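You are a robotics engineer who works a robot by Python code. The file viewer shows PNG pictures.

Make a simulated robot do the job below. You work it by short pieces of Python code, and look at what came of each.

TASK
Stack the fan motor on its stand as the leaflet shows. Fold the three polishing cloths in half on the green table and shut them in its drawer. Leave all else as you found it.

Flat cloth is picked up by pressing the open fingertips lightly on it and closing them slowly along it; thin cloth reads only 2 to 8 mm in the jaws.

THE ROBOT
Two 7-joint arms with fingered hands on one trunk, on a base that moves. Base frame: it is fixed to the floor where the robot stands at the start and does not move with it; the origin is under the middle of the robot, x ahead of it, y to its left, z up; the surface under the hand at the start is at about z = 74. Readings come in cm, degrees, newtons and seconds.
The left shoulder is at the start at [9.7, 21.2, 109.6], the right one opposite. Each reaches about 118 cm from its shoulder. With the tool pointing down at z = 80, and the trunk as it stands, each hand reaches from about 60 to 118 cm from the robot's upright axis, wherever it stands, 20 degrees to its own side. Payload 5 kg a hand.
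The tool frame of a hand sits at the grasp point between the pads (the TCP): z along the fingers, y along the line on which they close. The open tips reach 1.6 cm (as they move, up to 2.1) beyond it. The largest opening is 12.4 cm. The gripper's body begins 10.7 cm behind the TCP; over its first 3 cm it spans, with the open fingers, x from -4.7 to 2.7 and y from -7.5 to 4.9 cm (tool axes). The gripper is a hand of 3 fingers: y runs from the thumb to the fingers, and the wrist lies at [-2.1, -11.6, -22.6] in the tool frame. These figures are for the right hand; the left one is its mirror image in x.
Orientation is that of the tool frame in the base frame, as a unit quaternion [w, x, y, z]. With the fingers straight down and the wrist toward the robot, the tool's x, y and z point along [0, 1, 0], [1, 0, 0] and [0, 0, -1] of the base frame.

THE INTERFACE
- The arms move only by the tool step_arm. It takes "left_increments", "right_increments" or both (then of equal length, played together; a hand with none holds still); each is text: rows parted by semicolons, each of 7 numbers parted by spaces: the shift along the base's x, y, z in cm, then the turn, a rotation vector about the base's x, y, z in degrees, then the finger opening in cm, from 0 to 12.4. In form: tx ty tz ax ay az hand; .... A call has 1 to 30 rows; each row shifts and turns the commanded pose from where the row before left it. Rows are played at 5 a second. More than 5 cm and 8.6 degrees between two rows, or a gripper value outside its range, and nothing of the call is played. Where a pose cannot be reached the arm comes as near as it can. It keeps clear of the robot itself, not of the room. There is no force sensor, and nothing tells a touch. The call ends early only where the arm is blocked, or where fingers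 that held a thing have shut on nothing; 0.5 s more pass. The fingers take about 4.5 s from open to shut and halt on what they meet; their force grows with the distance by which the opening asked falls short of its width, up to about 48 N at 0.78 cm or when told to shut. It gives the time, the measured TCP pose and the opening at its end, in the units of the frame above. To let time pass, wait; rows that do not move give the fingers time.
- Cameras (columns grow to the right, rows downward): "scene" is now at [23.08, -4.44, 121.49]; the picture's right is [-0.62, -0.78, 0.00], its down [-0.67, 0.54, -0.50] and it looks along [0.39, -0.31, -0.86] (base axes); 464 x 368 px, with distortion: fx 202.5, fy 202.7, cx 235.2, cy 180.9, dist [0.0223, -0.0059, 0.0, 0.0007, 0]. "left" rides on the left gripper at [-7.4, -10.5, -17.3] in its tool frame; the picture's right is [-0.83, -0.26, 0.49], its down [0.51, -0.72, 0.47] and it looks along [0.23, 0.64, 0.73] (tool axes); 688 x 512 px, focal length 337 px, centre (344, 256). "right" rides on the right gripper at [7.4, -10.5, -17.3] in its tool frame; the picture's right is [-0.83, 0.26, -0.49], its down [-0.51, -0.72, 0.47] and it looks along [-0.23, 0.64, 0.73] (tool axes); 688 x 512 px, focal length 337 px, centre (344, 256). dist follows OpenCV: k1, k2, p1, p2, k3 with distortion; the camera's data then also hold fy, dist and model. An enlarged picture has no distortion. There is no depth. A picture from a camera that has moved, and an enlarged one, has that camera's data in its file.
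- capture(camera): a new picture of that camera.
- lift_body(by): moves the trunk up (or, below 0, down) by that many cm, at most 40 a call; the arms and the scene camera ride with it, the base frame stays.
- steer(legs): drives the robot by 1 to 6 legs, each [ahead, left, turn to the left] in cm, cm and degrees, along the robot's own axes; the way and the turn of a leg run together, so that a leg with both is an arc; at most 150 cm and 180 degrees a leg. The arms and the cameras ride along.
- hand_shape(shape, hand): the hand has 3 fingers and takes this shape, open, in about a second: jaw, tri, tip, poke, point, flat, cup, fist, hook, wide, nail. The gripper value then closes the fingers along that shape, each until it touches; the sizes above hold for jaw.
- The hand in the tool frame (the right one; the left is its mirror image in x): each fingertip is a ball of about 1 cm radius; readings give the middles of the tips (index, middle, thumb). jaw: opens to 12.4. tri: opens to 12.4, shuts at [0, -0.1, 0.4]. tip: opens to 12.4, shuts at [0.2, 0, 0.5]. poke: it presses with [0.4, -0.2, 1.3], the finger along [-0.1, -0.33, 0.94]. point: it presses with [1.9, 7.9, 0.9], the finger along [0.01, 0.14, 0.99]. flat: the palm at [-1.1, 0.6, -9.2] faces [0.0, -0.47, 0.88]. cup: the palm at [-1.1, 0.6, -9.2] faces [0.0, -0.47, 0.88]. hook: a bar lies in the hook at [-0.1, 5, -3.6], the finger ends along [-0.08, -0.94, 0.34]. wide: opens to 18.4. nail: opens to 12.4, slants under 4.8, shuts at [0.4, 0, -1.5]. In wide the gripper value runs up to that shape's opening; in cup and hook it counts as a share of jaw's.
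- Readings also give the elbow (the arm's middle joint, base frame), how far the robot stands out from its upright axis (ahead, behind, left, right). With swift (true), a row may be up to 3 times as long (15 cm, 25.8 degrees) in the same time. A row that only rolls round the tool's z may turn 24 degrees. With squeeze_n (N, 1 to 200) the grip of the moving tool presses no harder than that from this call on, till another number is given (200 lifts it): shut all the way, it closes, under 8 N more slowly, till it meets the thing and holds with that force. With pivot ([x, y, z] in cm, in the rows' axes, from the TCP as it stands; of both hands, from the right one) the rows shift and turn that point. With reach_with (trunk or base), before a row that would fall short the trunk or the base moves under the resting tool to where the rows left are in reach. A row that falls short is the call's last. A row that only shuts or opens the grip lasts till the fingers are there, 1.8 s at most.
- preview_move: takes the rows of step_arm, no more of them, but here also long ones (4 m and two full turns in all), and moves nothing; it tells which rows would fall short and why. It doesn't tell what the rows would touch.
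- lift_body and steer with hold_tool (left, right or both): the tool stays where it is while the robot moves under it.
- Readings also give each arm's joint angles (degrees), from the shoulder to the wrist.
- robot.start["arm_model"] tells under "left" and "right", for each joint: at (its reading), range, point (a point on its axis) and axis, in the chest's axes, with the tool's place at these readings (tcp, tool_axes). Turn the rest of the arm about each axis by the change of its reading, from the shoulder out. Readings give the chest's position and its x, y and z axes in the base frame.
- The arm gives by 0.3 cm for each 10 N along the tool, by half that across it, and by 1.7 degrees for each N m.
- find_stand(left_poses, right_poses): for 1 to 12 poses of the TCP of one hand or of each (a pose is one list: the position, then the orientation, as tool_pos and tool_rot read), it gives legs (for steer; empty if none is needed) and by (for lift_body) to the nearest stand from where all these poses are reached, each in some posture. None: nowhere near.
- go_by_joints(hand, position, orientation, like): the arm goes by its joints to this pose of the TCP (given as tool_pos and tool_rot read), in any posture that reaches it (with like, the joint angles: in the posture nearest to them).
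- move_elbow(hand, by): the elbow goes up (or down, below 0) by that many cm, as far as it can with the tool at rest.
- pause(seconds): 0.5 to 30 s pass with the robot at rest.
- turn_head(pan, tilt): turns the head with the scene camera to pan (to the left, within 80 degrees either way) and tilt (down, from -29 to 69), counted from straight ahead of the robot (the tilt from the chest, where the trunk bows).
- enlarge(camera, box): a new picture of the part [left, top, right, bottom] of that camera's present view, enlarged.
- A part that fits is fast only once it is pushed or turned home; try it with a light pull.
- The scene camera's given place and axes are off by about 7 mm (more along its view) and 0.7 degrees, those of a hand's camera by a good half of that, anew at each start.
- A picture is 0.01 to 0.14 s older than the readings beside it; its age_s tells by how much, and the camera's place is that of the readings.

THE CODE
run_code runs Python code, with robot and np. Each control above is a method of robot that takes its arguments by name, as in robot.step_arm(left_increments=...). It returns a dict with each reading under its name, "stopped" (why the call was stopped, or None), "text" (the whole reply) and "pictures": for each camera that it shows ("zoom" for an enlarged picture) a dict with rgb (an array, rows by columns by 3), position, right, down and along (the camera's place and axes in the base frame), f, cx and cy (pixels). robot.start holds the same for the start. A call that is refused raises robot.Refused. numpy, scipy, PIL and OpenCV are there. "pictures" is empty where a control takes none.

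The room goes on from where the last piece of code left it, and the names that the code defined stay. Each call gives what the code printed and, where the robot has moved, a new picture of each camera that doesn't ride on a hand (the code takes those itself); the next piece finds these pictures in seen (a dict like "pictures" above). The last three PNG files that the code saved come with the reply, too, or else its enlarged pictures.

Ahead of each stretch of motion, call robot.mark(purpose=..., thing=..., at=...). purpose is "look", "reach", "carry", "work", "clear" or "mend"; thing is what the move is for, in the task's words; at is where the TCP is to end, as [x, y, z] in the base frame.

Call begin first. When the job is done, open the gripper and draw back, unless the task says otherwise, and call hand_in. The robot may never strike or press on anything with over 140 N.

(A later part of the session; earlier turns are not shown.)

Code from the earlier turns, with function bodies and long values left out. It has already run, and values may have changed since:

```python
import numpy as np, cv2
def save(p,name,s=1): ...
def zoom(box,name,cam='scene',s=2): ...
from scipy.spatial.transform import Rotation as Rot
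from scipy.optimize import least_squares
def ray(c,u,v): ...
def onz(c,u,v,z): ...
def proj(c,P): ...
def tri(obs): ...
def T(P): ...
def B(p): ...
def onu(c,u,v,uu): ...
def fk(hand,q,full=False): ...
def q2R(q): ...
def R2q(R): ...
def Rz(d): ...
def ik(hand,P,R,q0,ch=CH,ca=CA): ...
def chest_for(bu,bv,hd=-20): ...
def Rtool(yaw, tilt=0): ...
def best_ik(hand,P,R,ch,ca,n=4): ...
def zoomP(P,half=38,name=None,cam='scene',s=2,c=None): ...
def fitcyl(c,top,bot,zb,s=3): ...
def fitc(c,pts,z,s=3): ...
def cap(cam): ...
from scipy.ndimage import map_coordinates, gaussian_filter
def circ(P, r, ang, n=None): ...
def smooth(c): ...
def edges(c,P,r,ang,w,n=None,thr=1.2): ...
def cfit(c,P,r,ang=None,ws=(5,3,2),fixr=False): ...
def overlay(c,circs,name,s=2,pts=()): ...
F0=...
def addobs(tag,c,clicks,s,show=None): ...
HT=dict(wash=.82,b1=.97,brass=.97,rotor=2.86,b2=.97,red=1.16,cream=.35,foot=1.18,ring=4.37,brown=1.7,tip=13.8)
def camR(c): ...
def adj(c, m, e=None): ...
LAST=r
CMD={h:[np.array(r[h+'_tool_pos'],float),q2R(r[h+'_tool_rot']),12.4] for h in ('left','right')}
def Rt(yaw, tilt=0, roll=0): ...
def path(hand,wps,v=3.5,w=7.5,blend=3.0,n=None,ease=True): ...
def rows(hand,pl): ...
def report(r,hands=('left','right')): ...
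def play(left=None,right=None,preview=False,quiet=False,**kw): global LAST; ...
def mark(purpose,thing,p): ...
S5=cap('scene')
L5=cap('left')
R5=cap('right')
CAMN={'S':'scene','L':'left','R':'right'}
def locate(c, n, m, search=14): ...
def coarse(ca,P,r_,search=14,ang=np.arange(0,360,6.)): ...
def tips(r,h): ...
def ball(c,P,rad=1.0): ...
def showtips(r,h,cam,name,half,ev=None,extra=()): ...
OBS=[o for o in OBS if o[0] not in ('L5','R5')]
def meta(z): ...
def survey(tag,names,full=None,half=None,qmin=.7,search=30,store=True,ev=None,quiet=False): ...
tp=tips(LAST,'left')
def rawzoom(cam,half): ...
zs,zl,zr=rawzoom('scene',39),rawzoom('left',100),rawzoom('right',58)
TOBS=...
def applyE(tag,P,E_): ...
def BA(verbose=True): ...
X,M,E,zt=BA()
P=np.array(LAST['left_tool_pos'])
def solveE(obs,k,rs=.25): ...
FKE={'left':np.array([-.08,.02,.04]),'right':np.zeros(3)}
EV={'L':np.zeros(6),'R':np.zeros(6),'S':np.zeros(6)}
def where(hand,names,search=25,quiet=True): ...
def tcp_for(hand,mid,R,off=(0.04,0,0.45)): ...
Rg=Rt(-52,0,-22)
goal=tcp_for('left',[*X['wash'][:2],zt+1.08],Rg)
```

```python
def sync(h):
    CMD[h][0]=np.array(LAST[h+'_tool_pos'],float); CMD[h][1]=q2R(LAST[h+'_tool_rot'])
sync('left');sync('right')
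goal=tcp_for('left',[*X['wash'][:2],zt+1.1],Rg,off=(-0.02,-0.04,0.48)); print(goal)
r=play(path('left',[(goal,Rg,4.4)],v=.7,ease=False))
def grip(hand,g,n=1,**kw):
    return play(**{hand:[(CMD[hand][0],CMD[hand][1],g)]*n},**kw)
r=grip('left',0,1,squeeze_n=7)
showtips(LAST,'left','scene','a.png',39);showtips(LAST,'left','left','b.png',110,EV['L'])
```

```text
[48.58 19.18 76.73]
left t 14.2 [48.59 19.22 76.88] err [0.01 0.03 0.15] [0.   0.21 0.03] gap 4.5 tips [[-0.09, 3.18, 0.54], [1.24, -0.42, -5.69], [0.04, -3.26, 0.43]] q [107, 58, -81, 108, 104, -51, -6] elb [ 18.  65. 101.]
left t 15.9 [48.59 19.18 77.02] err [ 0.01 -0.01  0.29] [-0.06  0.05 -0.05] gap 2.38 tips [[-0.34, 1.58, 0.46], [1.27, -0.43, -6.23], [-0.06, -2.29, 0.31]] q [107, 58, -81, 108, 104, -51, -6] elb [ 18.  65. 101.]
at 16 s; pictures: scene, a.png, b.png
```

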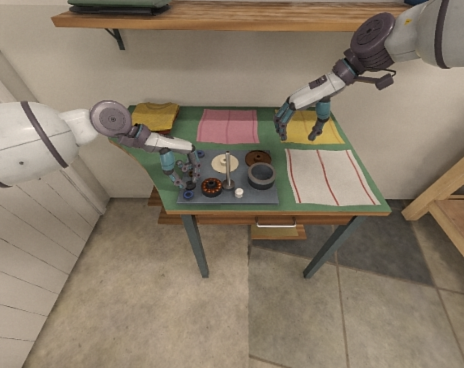

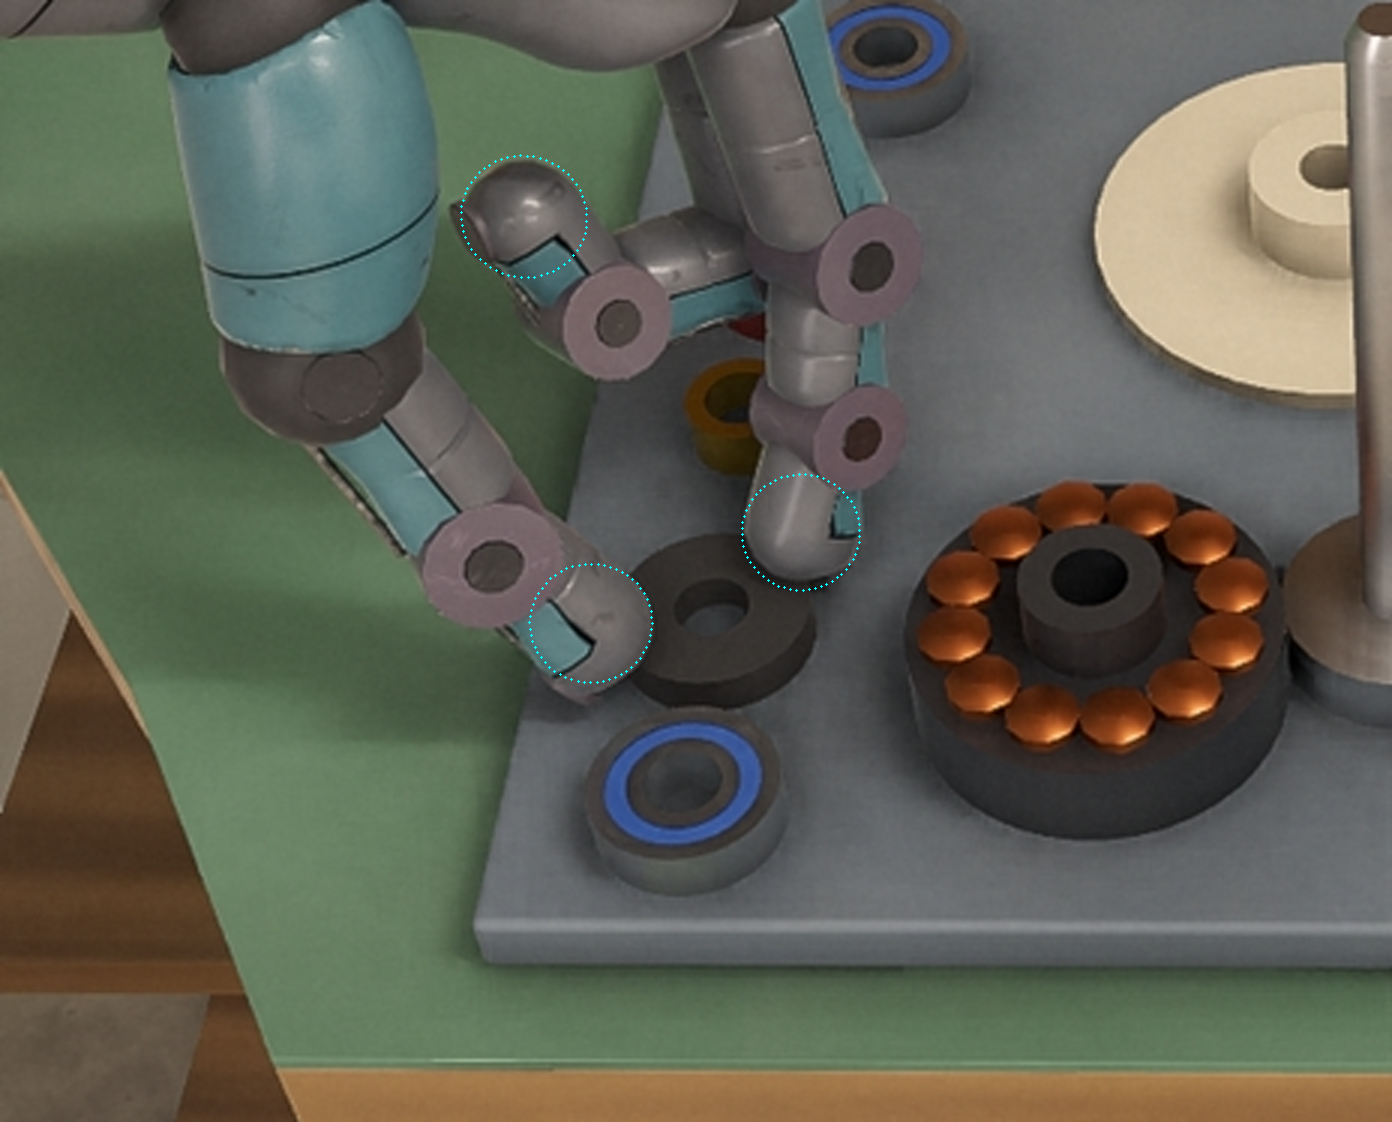

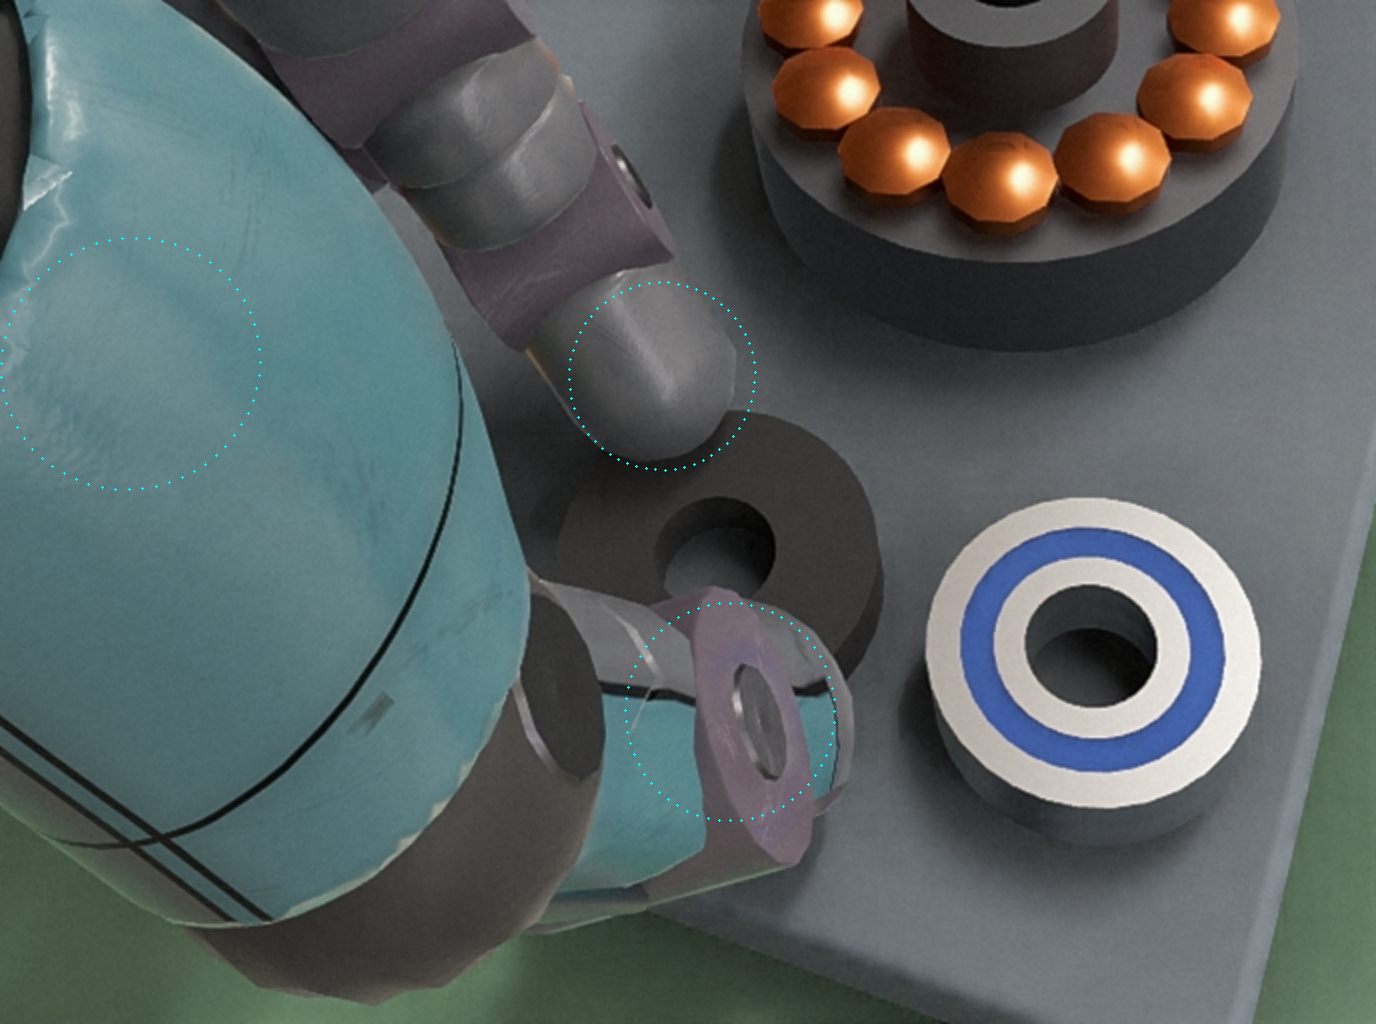

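```python
mark('mend','the black washer',[48.4,19.1,80.5])
Rg=Rt(-52,0,0)
r=play([(CMD['left'][0]+[0,0,.3],CMD['left'][1],3.5)],quiet=True)
r=play(path('left',[([48.4,19.1,81],Rg,4.4)],v=2.5,w=7))
r=robot.hand_shape(shape='nail',hand='left'); print(r['left_fingertips'],r['left_finger_gap']); CMD['left'][2]=12.4
r=play(path('left',[([48.4,19.1,79.0],Rg,4.4)],v=1,n=3,ease=False))
r=grip('left',4.4,2)
showtips(LAST,'left','scene','a.png',39);showtips(LAST,'left','left','b.png',110,EV['L']);showtips(LAST,'left','right','c.png',58,E['R5'])
```

```text
left t 18.1 [48.44 19.13 81.  ] err [0.04 0.03 0.  ] [-0.25 -0.27  0.19] gap 4.36 tips [[-0.06, 3.18, 0.52], [1.27, -0.41, -5.7], [0.03, -3.24, 0.34]] q [114, 60, -84, 121, 76, -52, 10] elb [ 18.  66. 104.]
[[0.02, 7.01, 0.32], [1.27, -0.41, -5.7], [-0.03, -7.21, 0.16]] 11.59
left t 20.2 [48.41 19.11 78.95] err [ 0.01  0.01 -0.05] [-0.25 -0.27  0.19] gap 6.7 tips [[-0.23, 3.68, -0.7], [1.27, -0.41, -5.7], [0.03, -4.46, 0.16]] q [112, 60, -85, 120, 75, -51, 10] elb [ 18.  66. 104.]
left t 21.3 [48.41 19.11 78.97] err [ 0.01  0.01 -0.03] [-0.25 -0.27  0.19] gap 4.32 tips [[-0.3, 2.99, -1.49], [1.27, -0.41, -5.7], [-0.19, -3.29, -1.59]] q [112, 60, -85, 120, 75, -51, 10] elb [ 18.  66. 104.]
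at 21 s; pictures: scene, a.png, b.png, c.png
```

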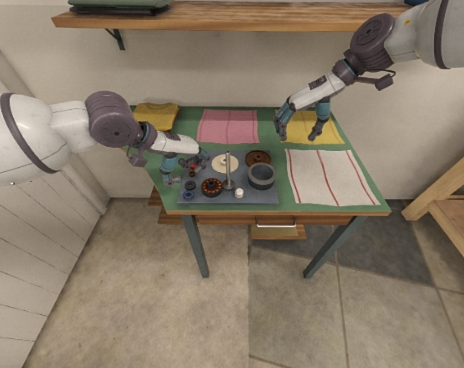

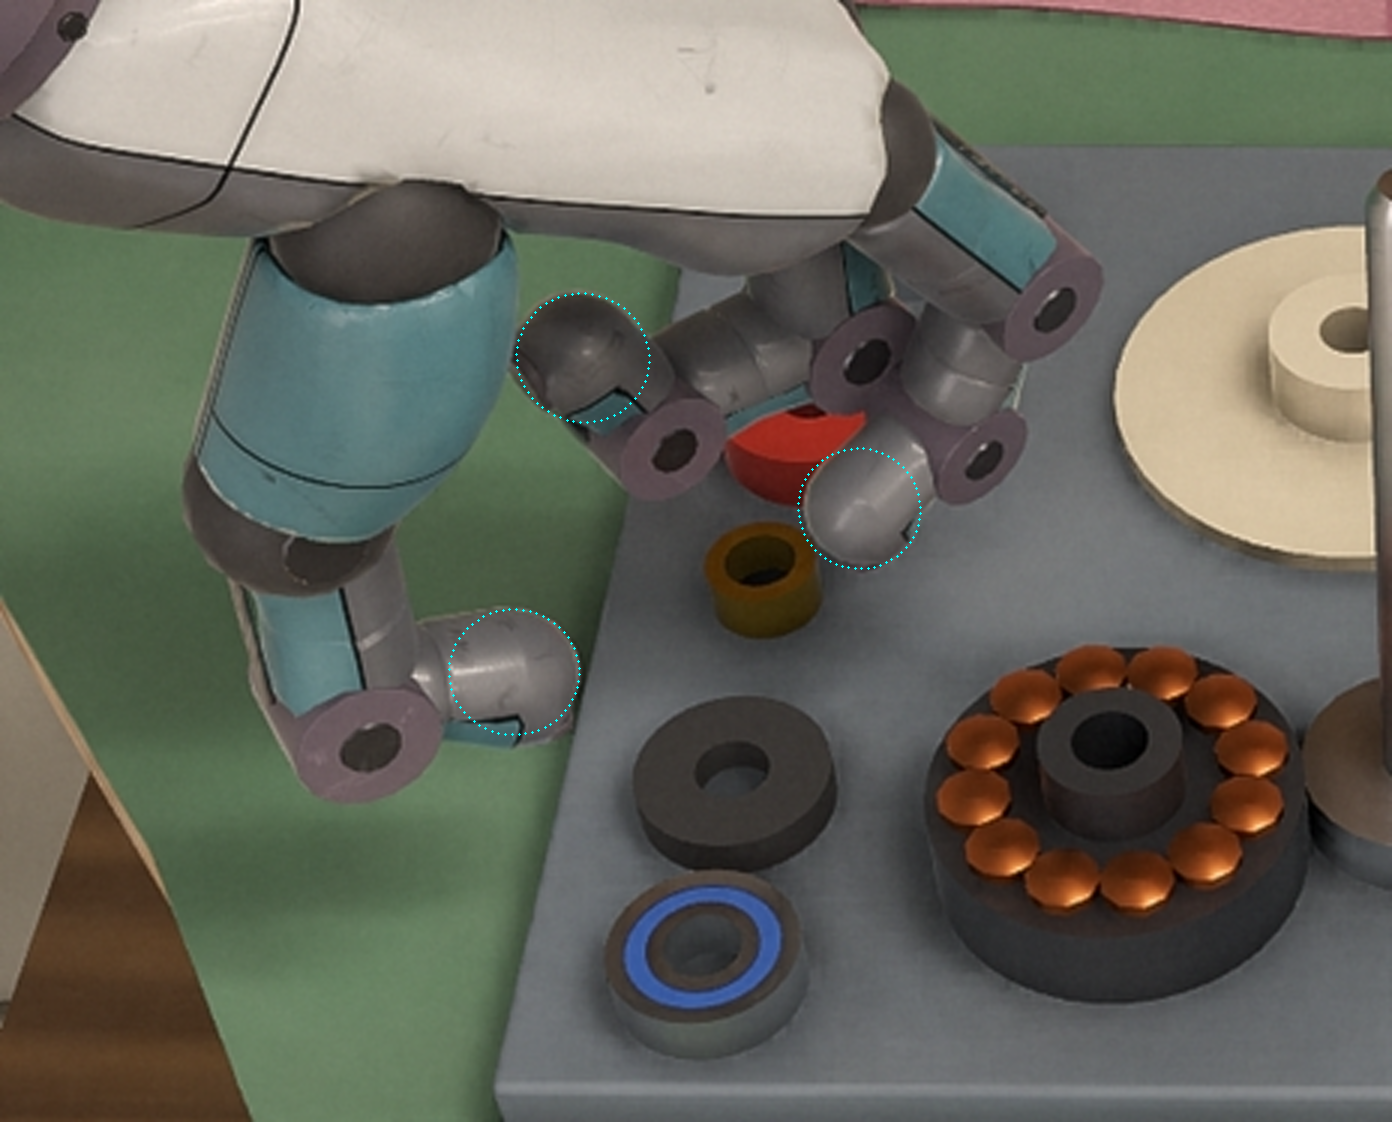

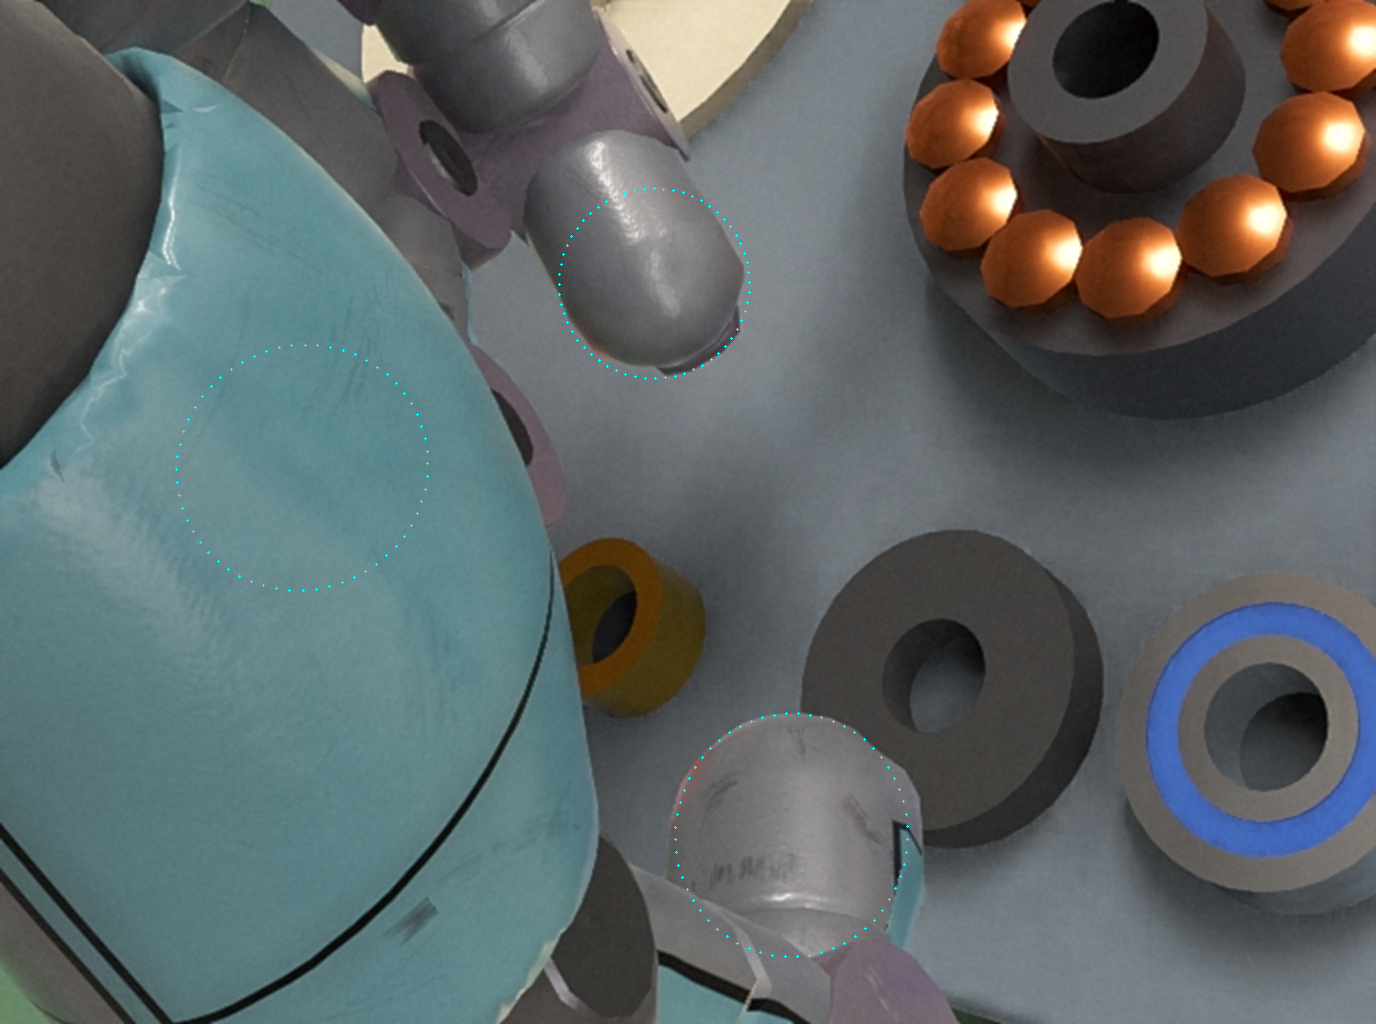

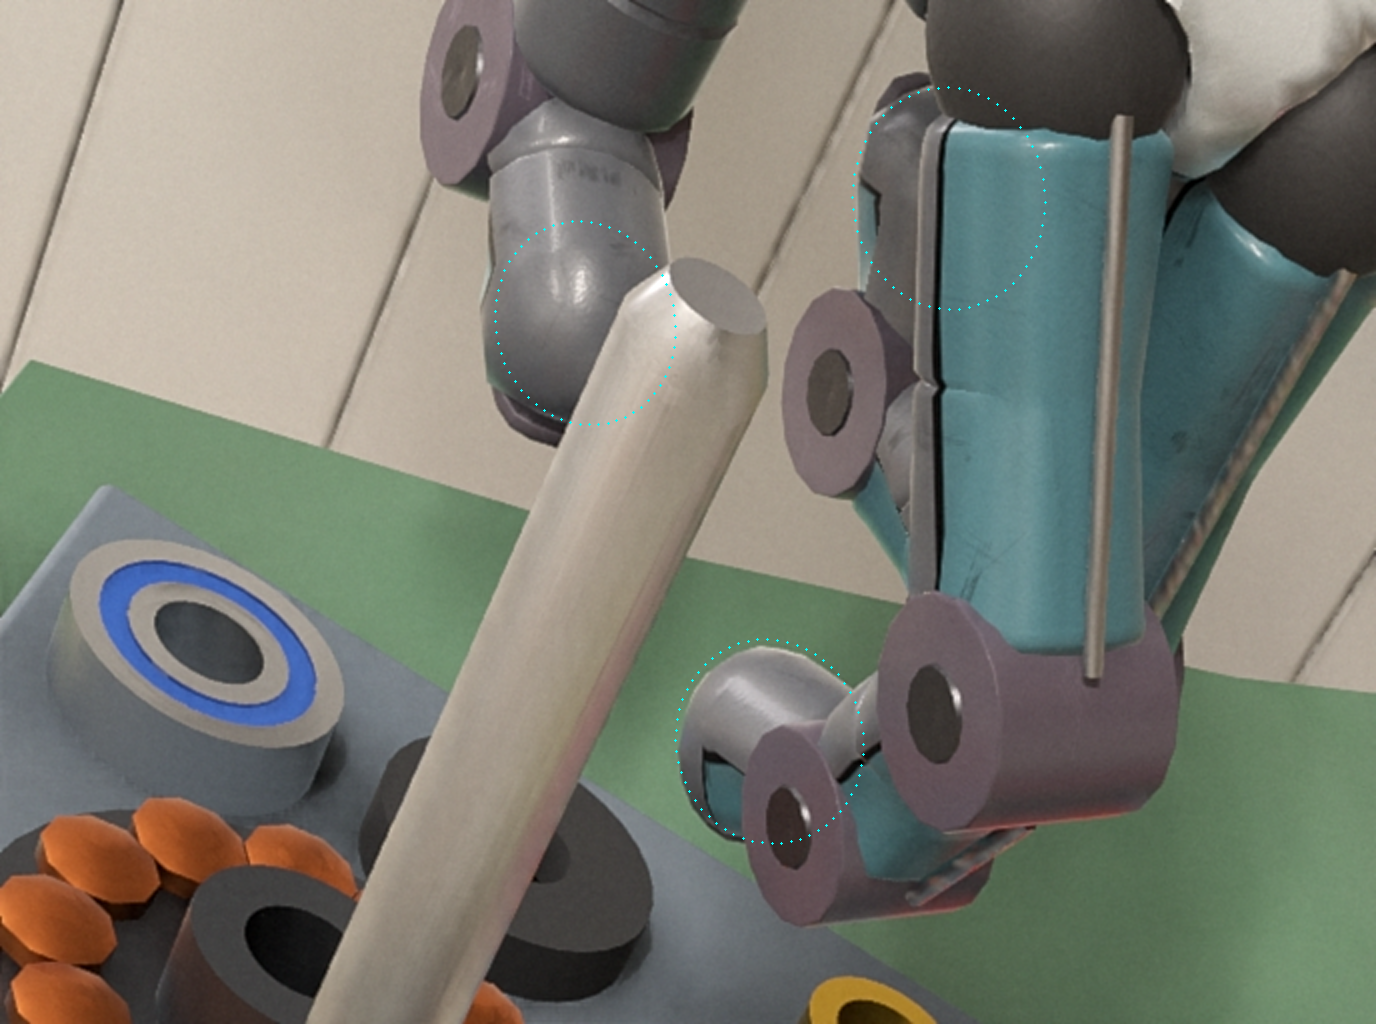

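```python
sync('left')
where('left',['wash','b1','rotor','foot','tip','cap','ring'])
Rg=Rt(-52,0,-5)
NOFF=np.array([-0.33,-0.15,-1.54])
goal=tcp_for('left',[*X['wash'][:2],zt+1.2],Rg,off=NOFF); print(goal)
mark('reach','the black washer',goal)
r=play(path('left',[(goal+[0,0,.8],Rg,4.4)],v=1.5,ease=False)+[(B(goal+[0,0,.3]),Rg,4.4),(B(goal),Rg,4.4)])
showtips(LAST,'left','scene','a.png',39);showtips(LAST,'left','left','b.png',110,EV['L'])
```

```text
left seen ['b1', 'rotor', 'tip', 'cap', 'ring'] rms 0.08 true-reckoned [-0.09  0.02  0.08] rot [0.12 0.   0.01]
[48.65 19.11 74.85]
left t 22.6 [48.65 19.1  74.79] err [-0.   -0.01 -0.06] [ 0.21 -0.16  0.19] gap 4.43 tips [[-0.46, 3.21, -1.55], [1.27, -0.41, -5.7], [-0.19, -3.29, -1.59]] q [108, 59, -85, 116, 78, -48, 6] elb [ 18.  66. 102.]
at 23 s; pictures: scene, a.png, b.png
```

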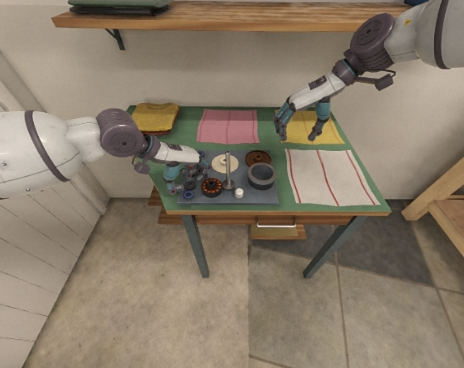

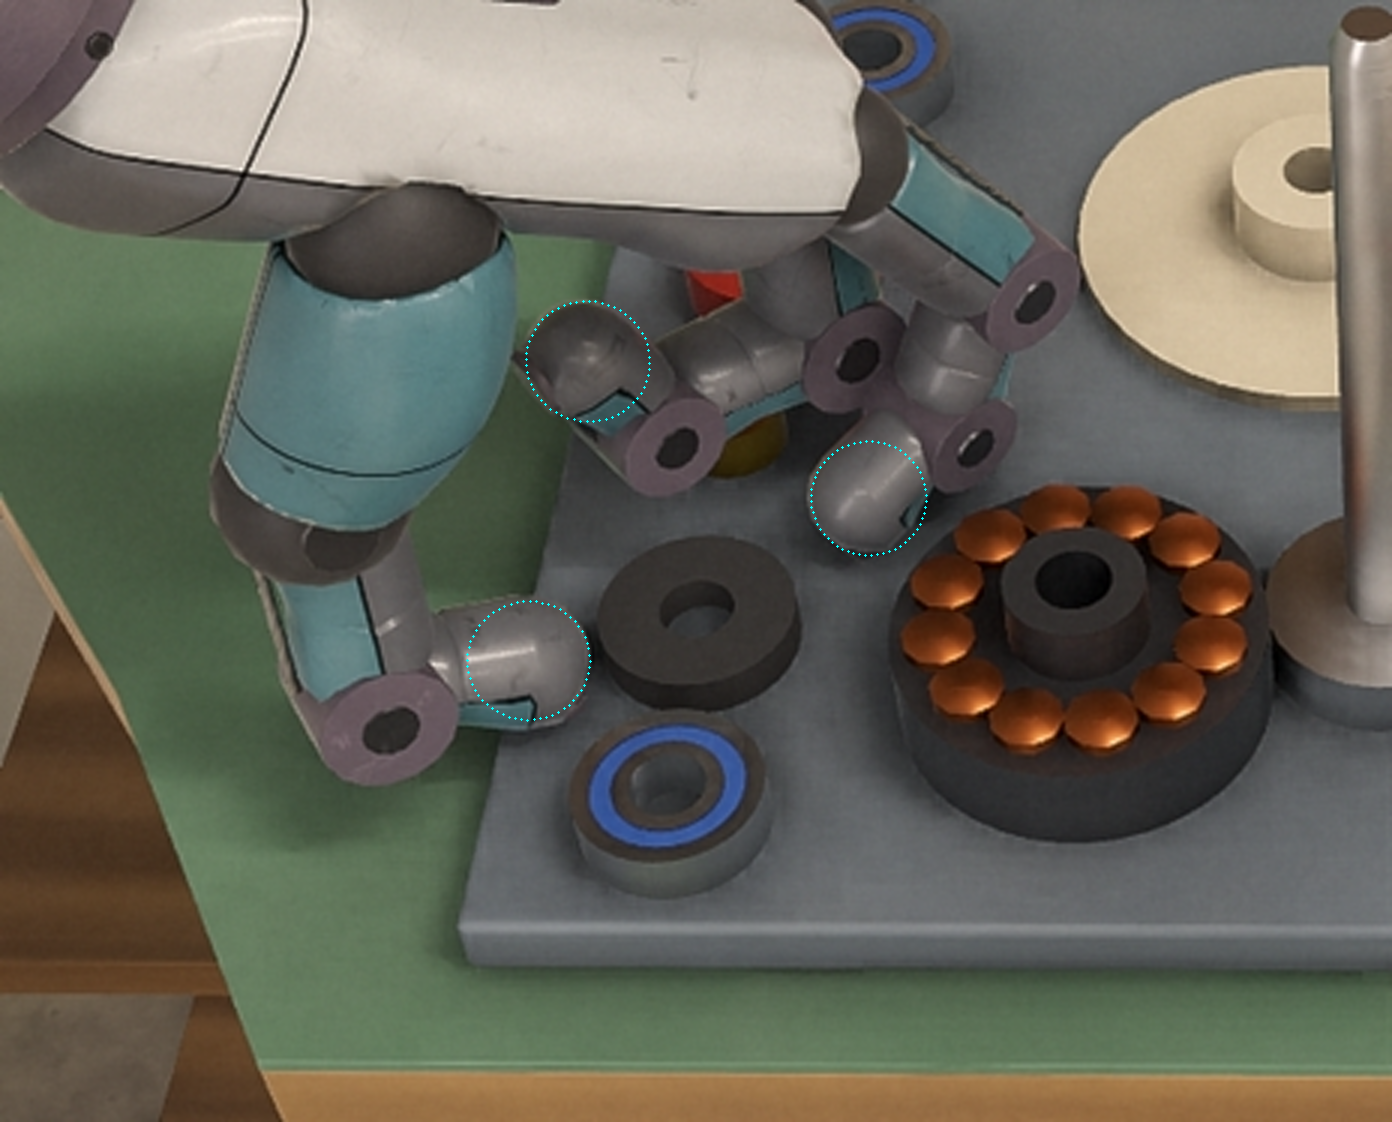

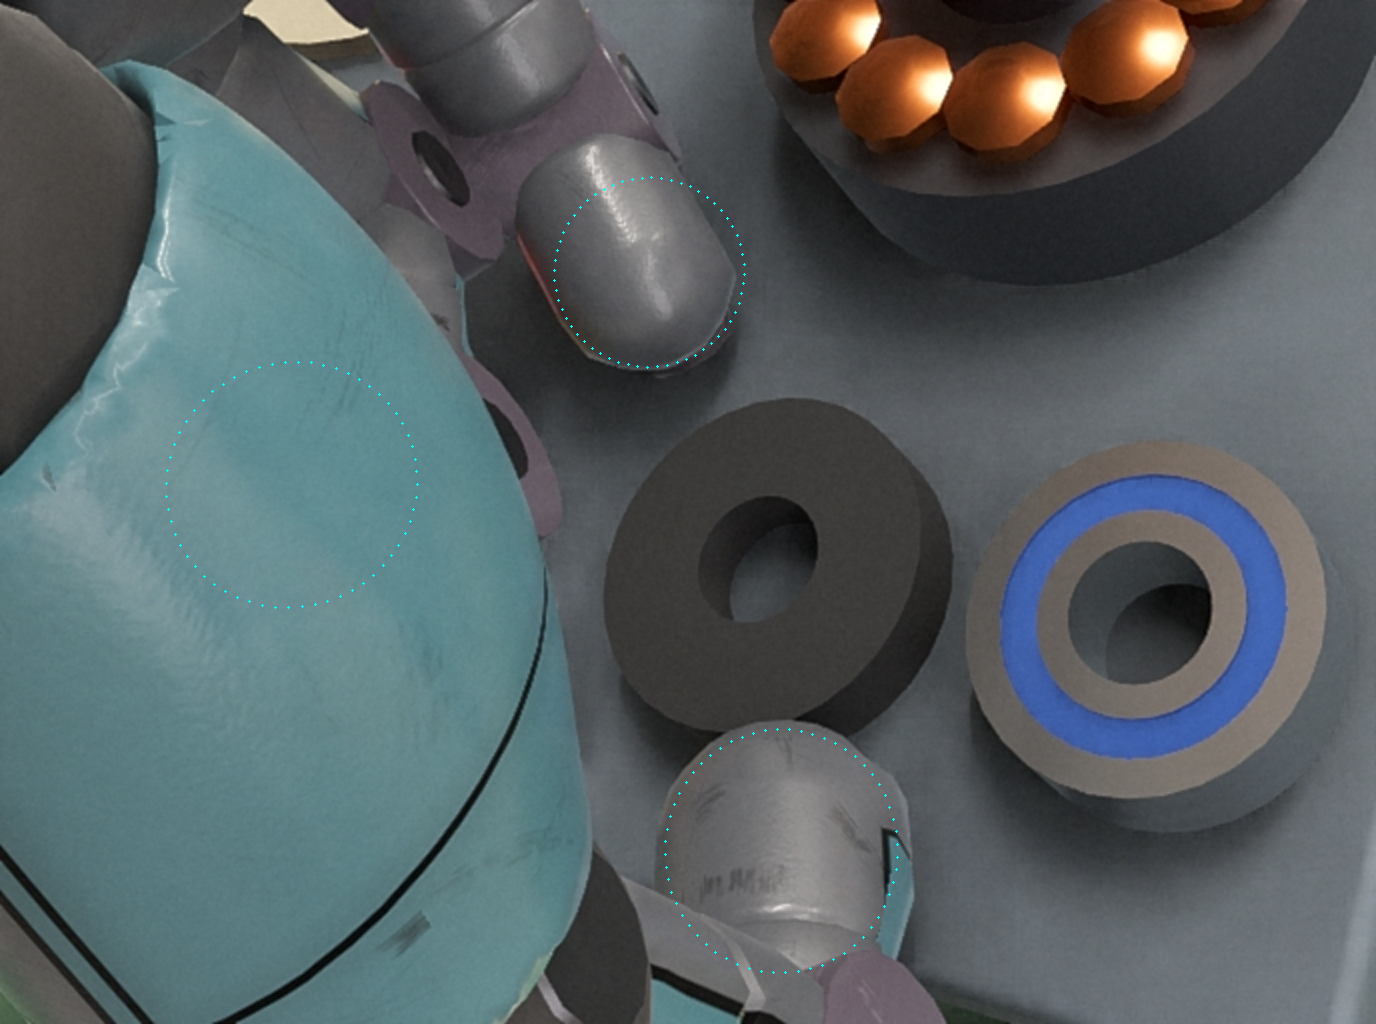

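```python
r=play([(CMD['left'][0]+[0,0,-.1],Rg,4.4)])
r=grip('left',0,1,squeeze_n=5)
showtips(LAST,'left','scene','a.png',39);showtips(LAST,'left','left','b.png',90,EV['L'])
```

```text
left t 23.1 [48.65 19.11 74.7 ] err [-0.01 -0.   -0.05] [ 0.21 -0.16  0.19] gap 4.43 tips [[-0.46, 3.21, -1.55], [1.27, -0.41, -5.7], [-0.19, -3.29, -1.59]] q [108, 59, -85, 116, 78, -48, 6] elb [ 18.  66. 102.]
left t 24.6 [48.64 19.13 74.74] err [-0.01  0.02 -0.01] [ 0.21 -0.16  0.19] gap 2.59 tips [[-0.39, 2.22, -1.37], [1.33, -0.45, -6.39], [-0.37, -2.52, -1.69]] q [108, 59, -85, 116, 78, -48, 6] elb [ 18.  66. 102.]
at 25 s; pictures: scene, a.png, b.png
```

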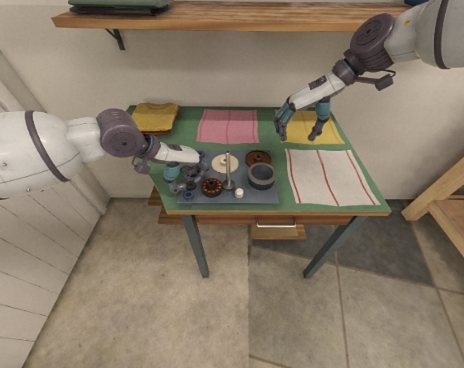

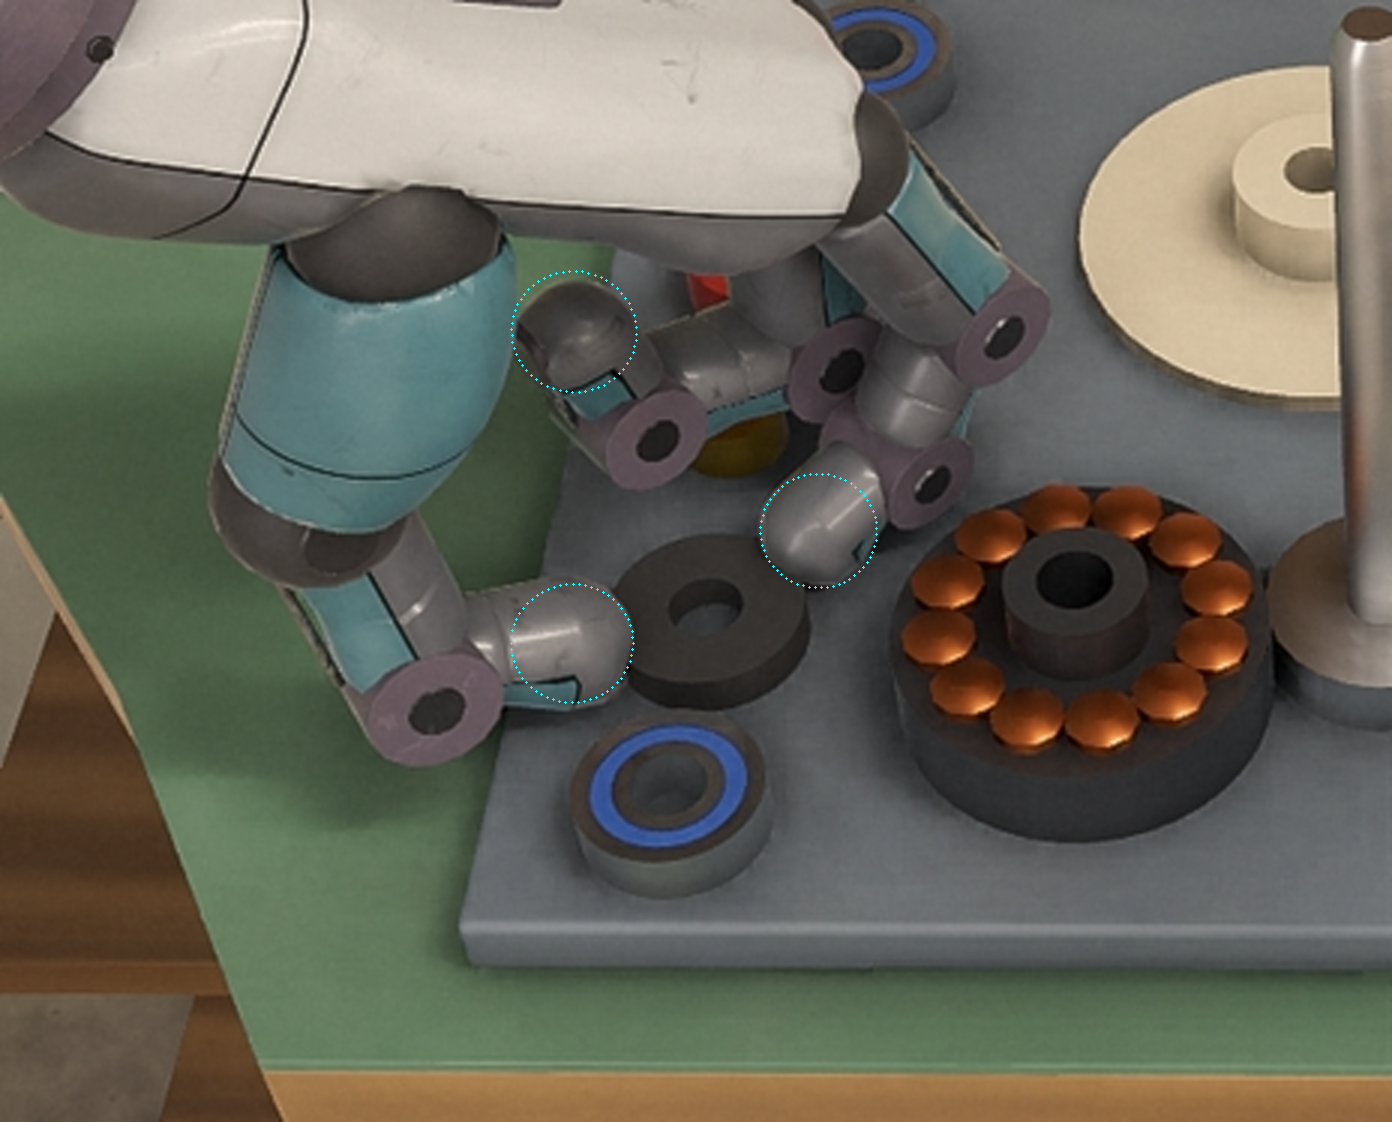

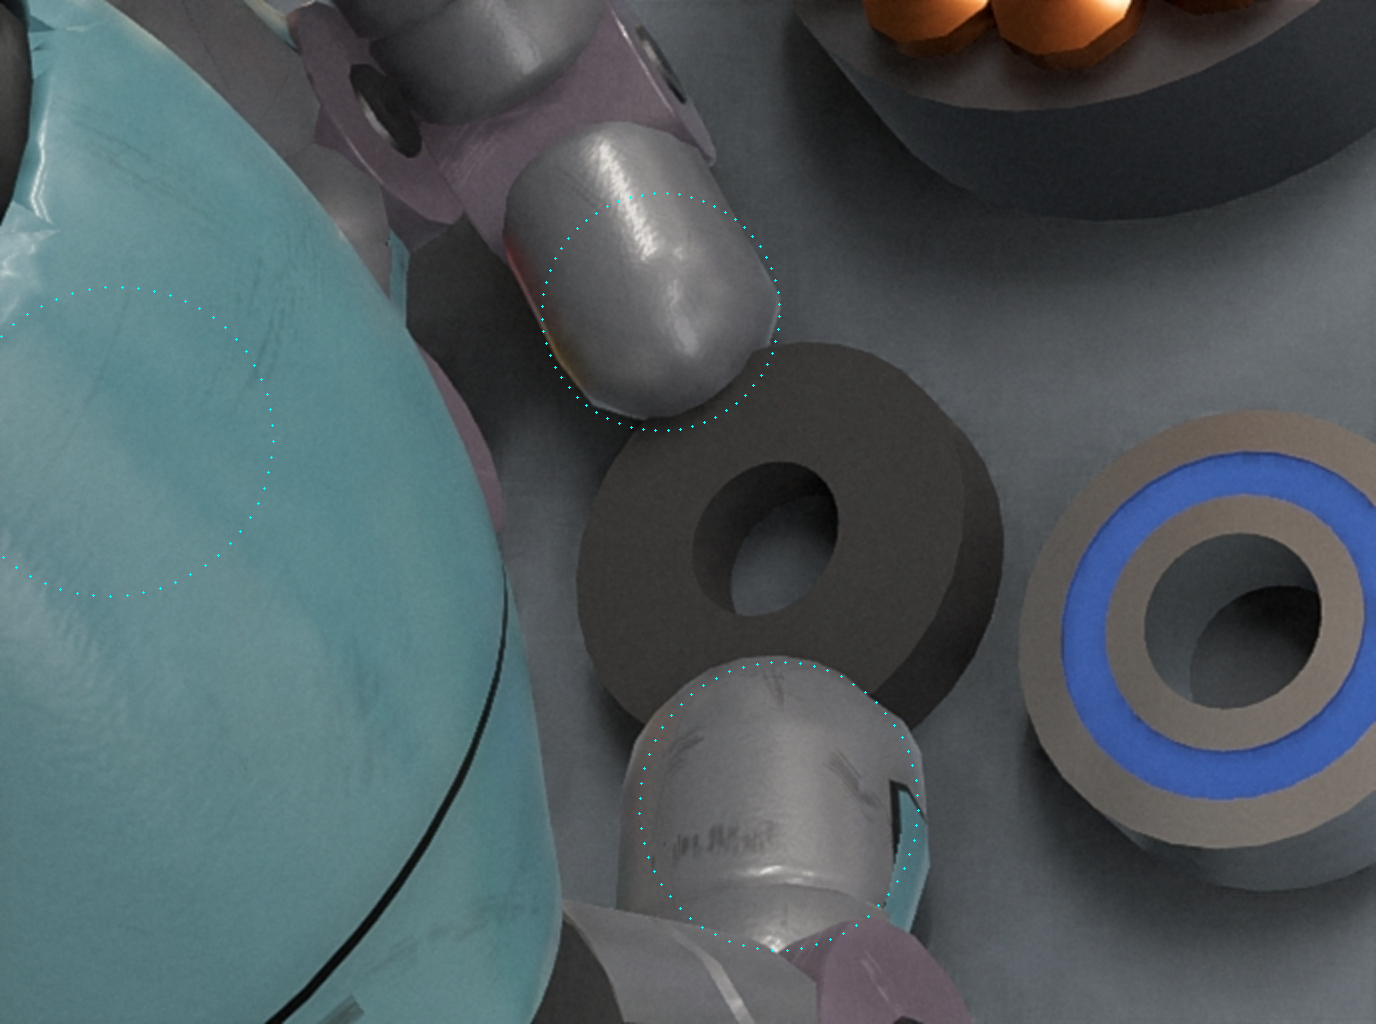

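```python
mark('carry','the black washer',[48.3,7.3,90])
r=play(path('left',[(T(CMD['left'][0])+[0,0,3.2],Rg,0)],v=.8,ease=False))
showtips(LAST,'left','scene','a.png',39);showtips(LAST,'left','left','b.png',90,EV['L'])
```

```text
left t 26.0 [48.73 19.18 77.95] err [0.07 0.07 0.  ] [ 0.36 -0.2   0.18] gap 2.56 tips [[-0.54, 2.2, -1.35], [1.29, -0.44, -6.72], [-0.3, -2.51, -1.65]] q [112, 60, -85, 117, 81, -50, 7] elb [ 18.  66. 103.]
at 26 s; pictures: scene, a.png, b.png
```

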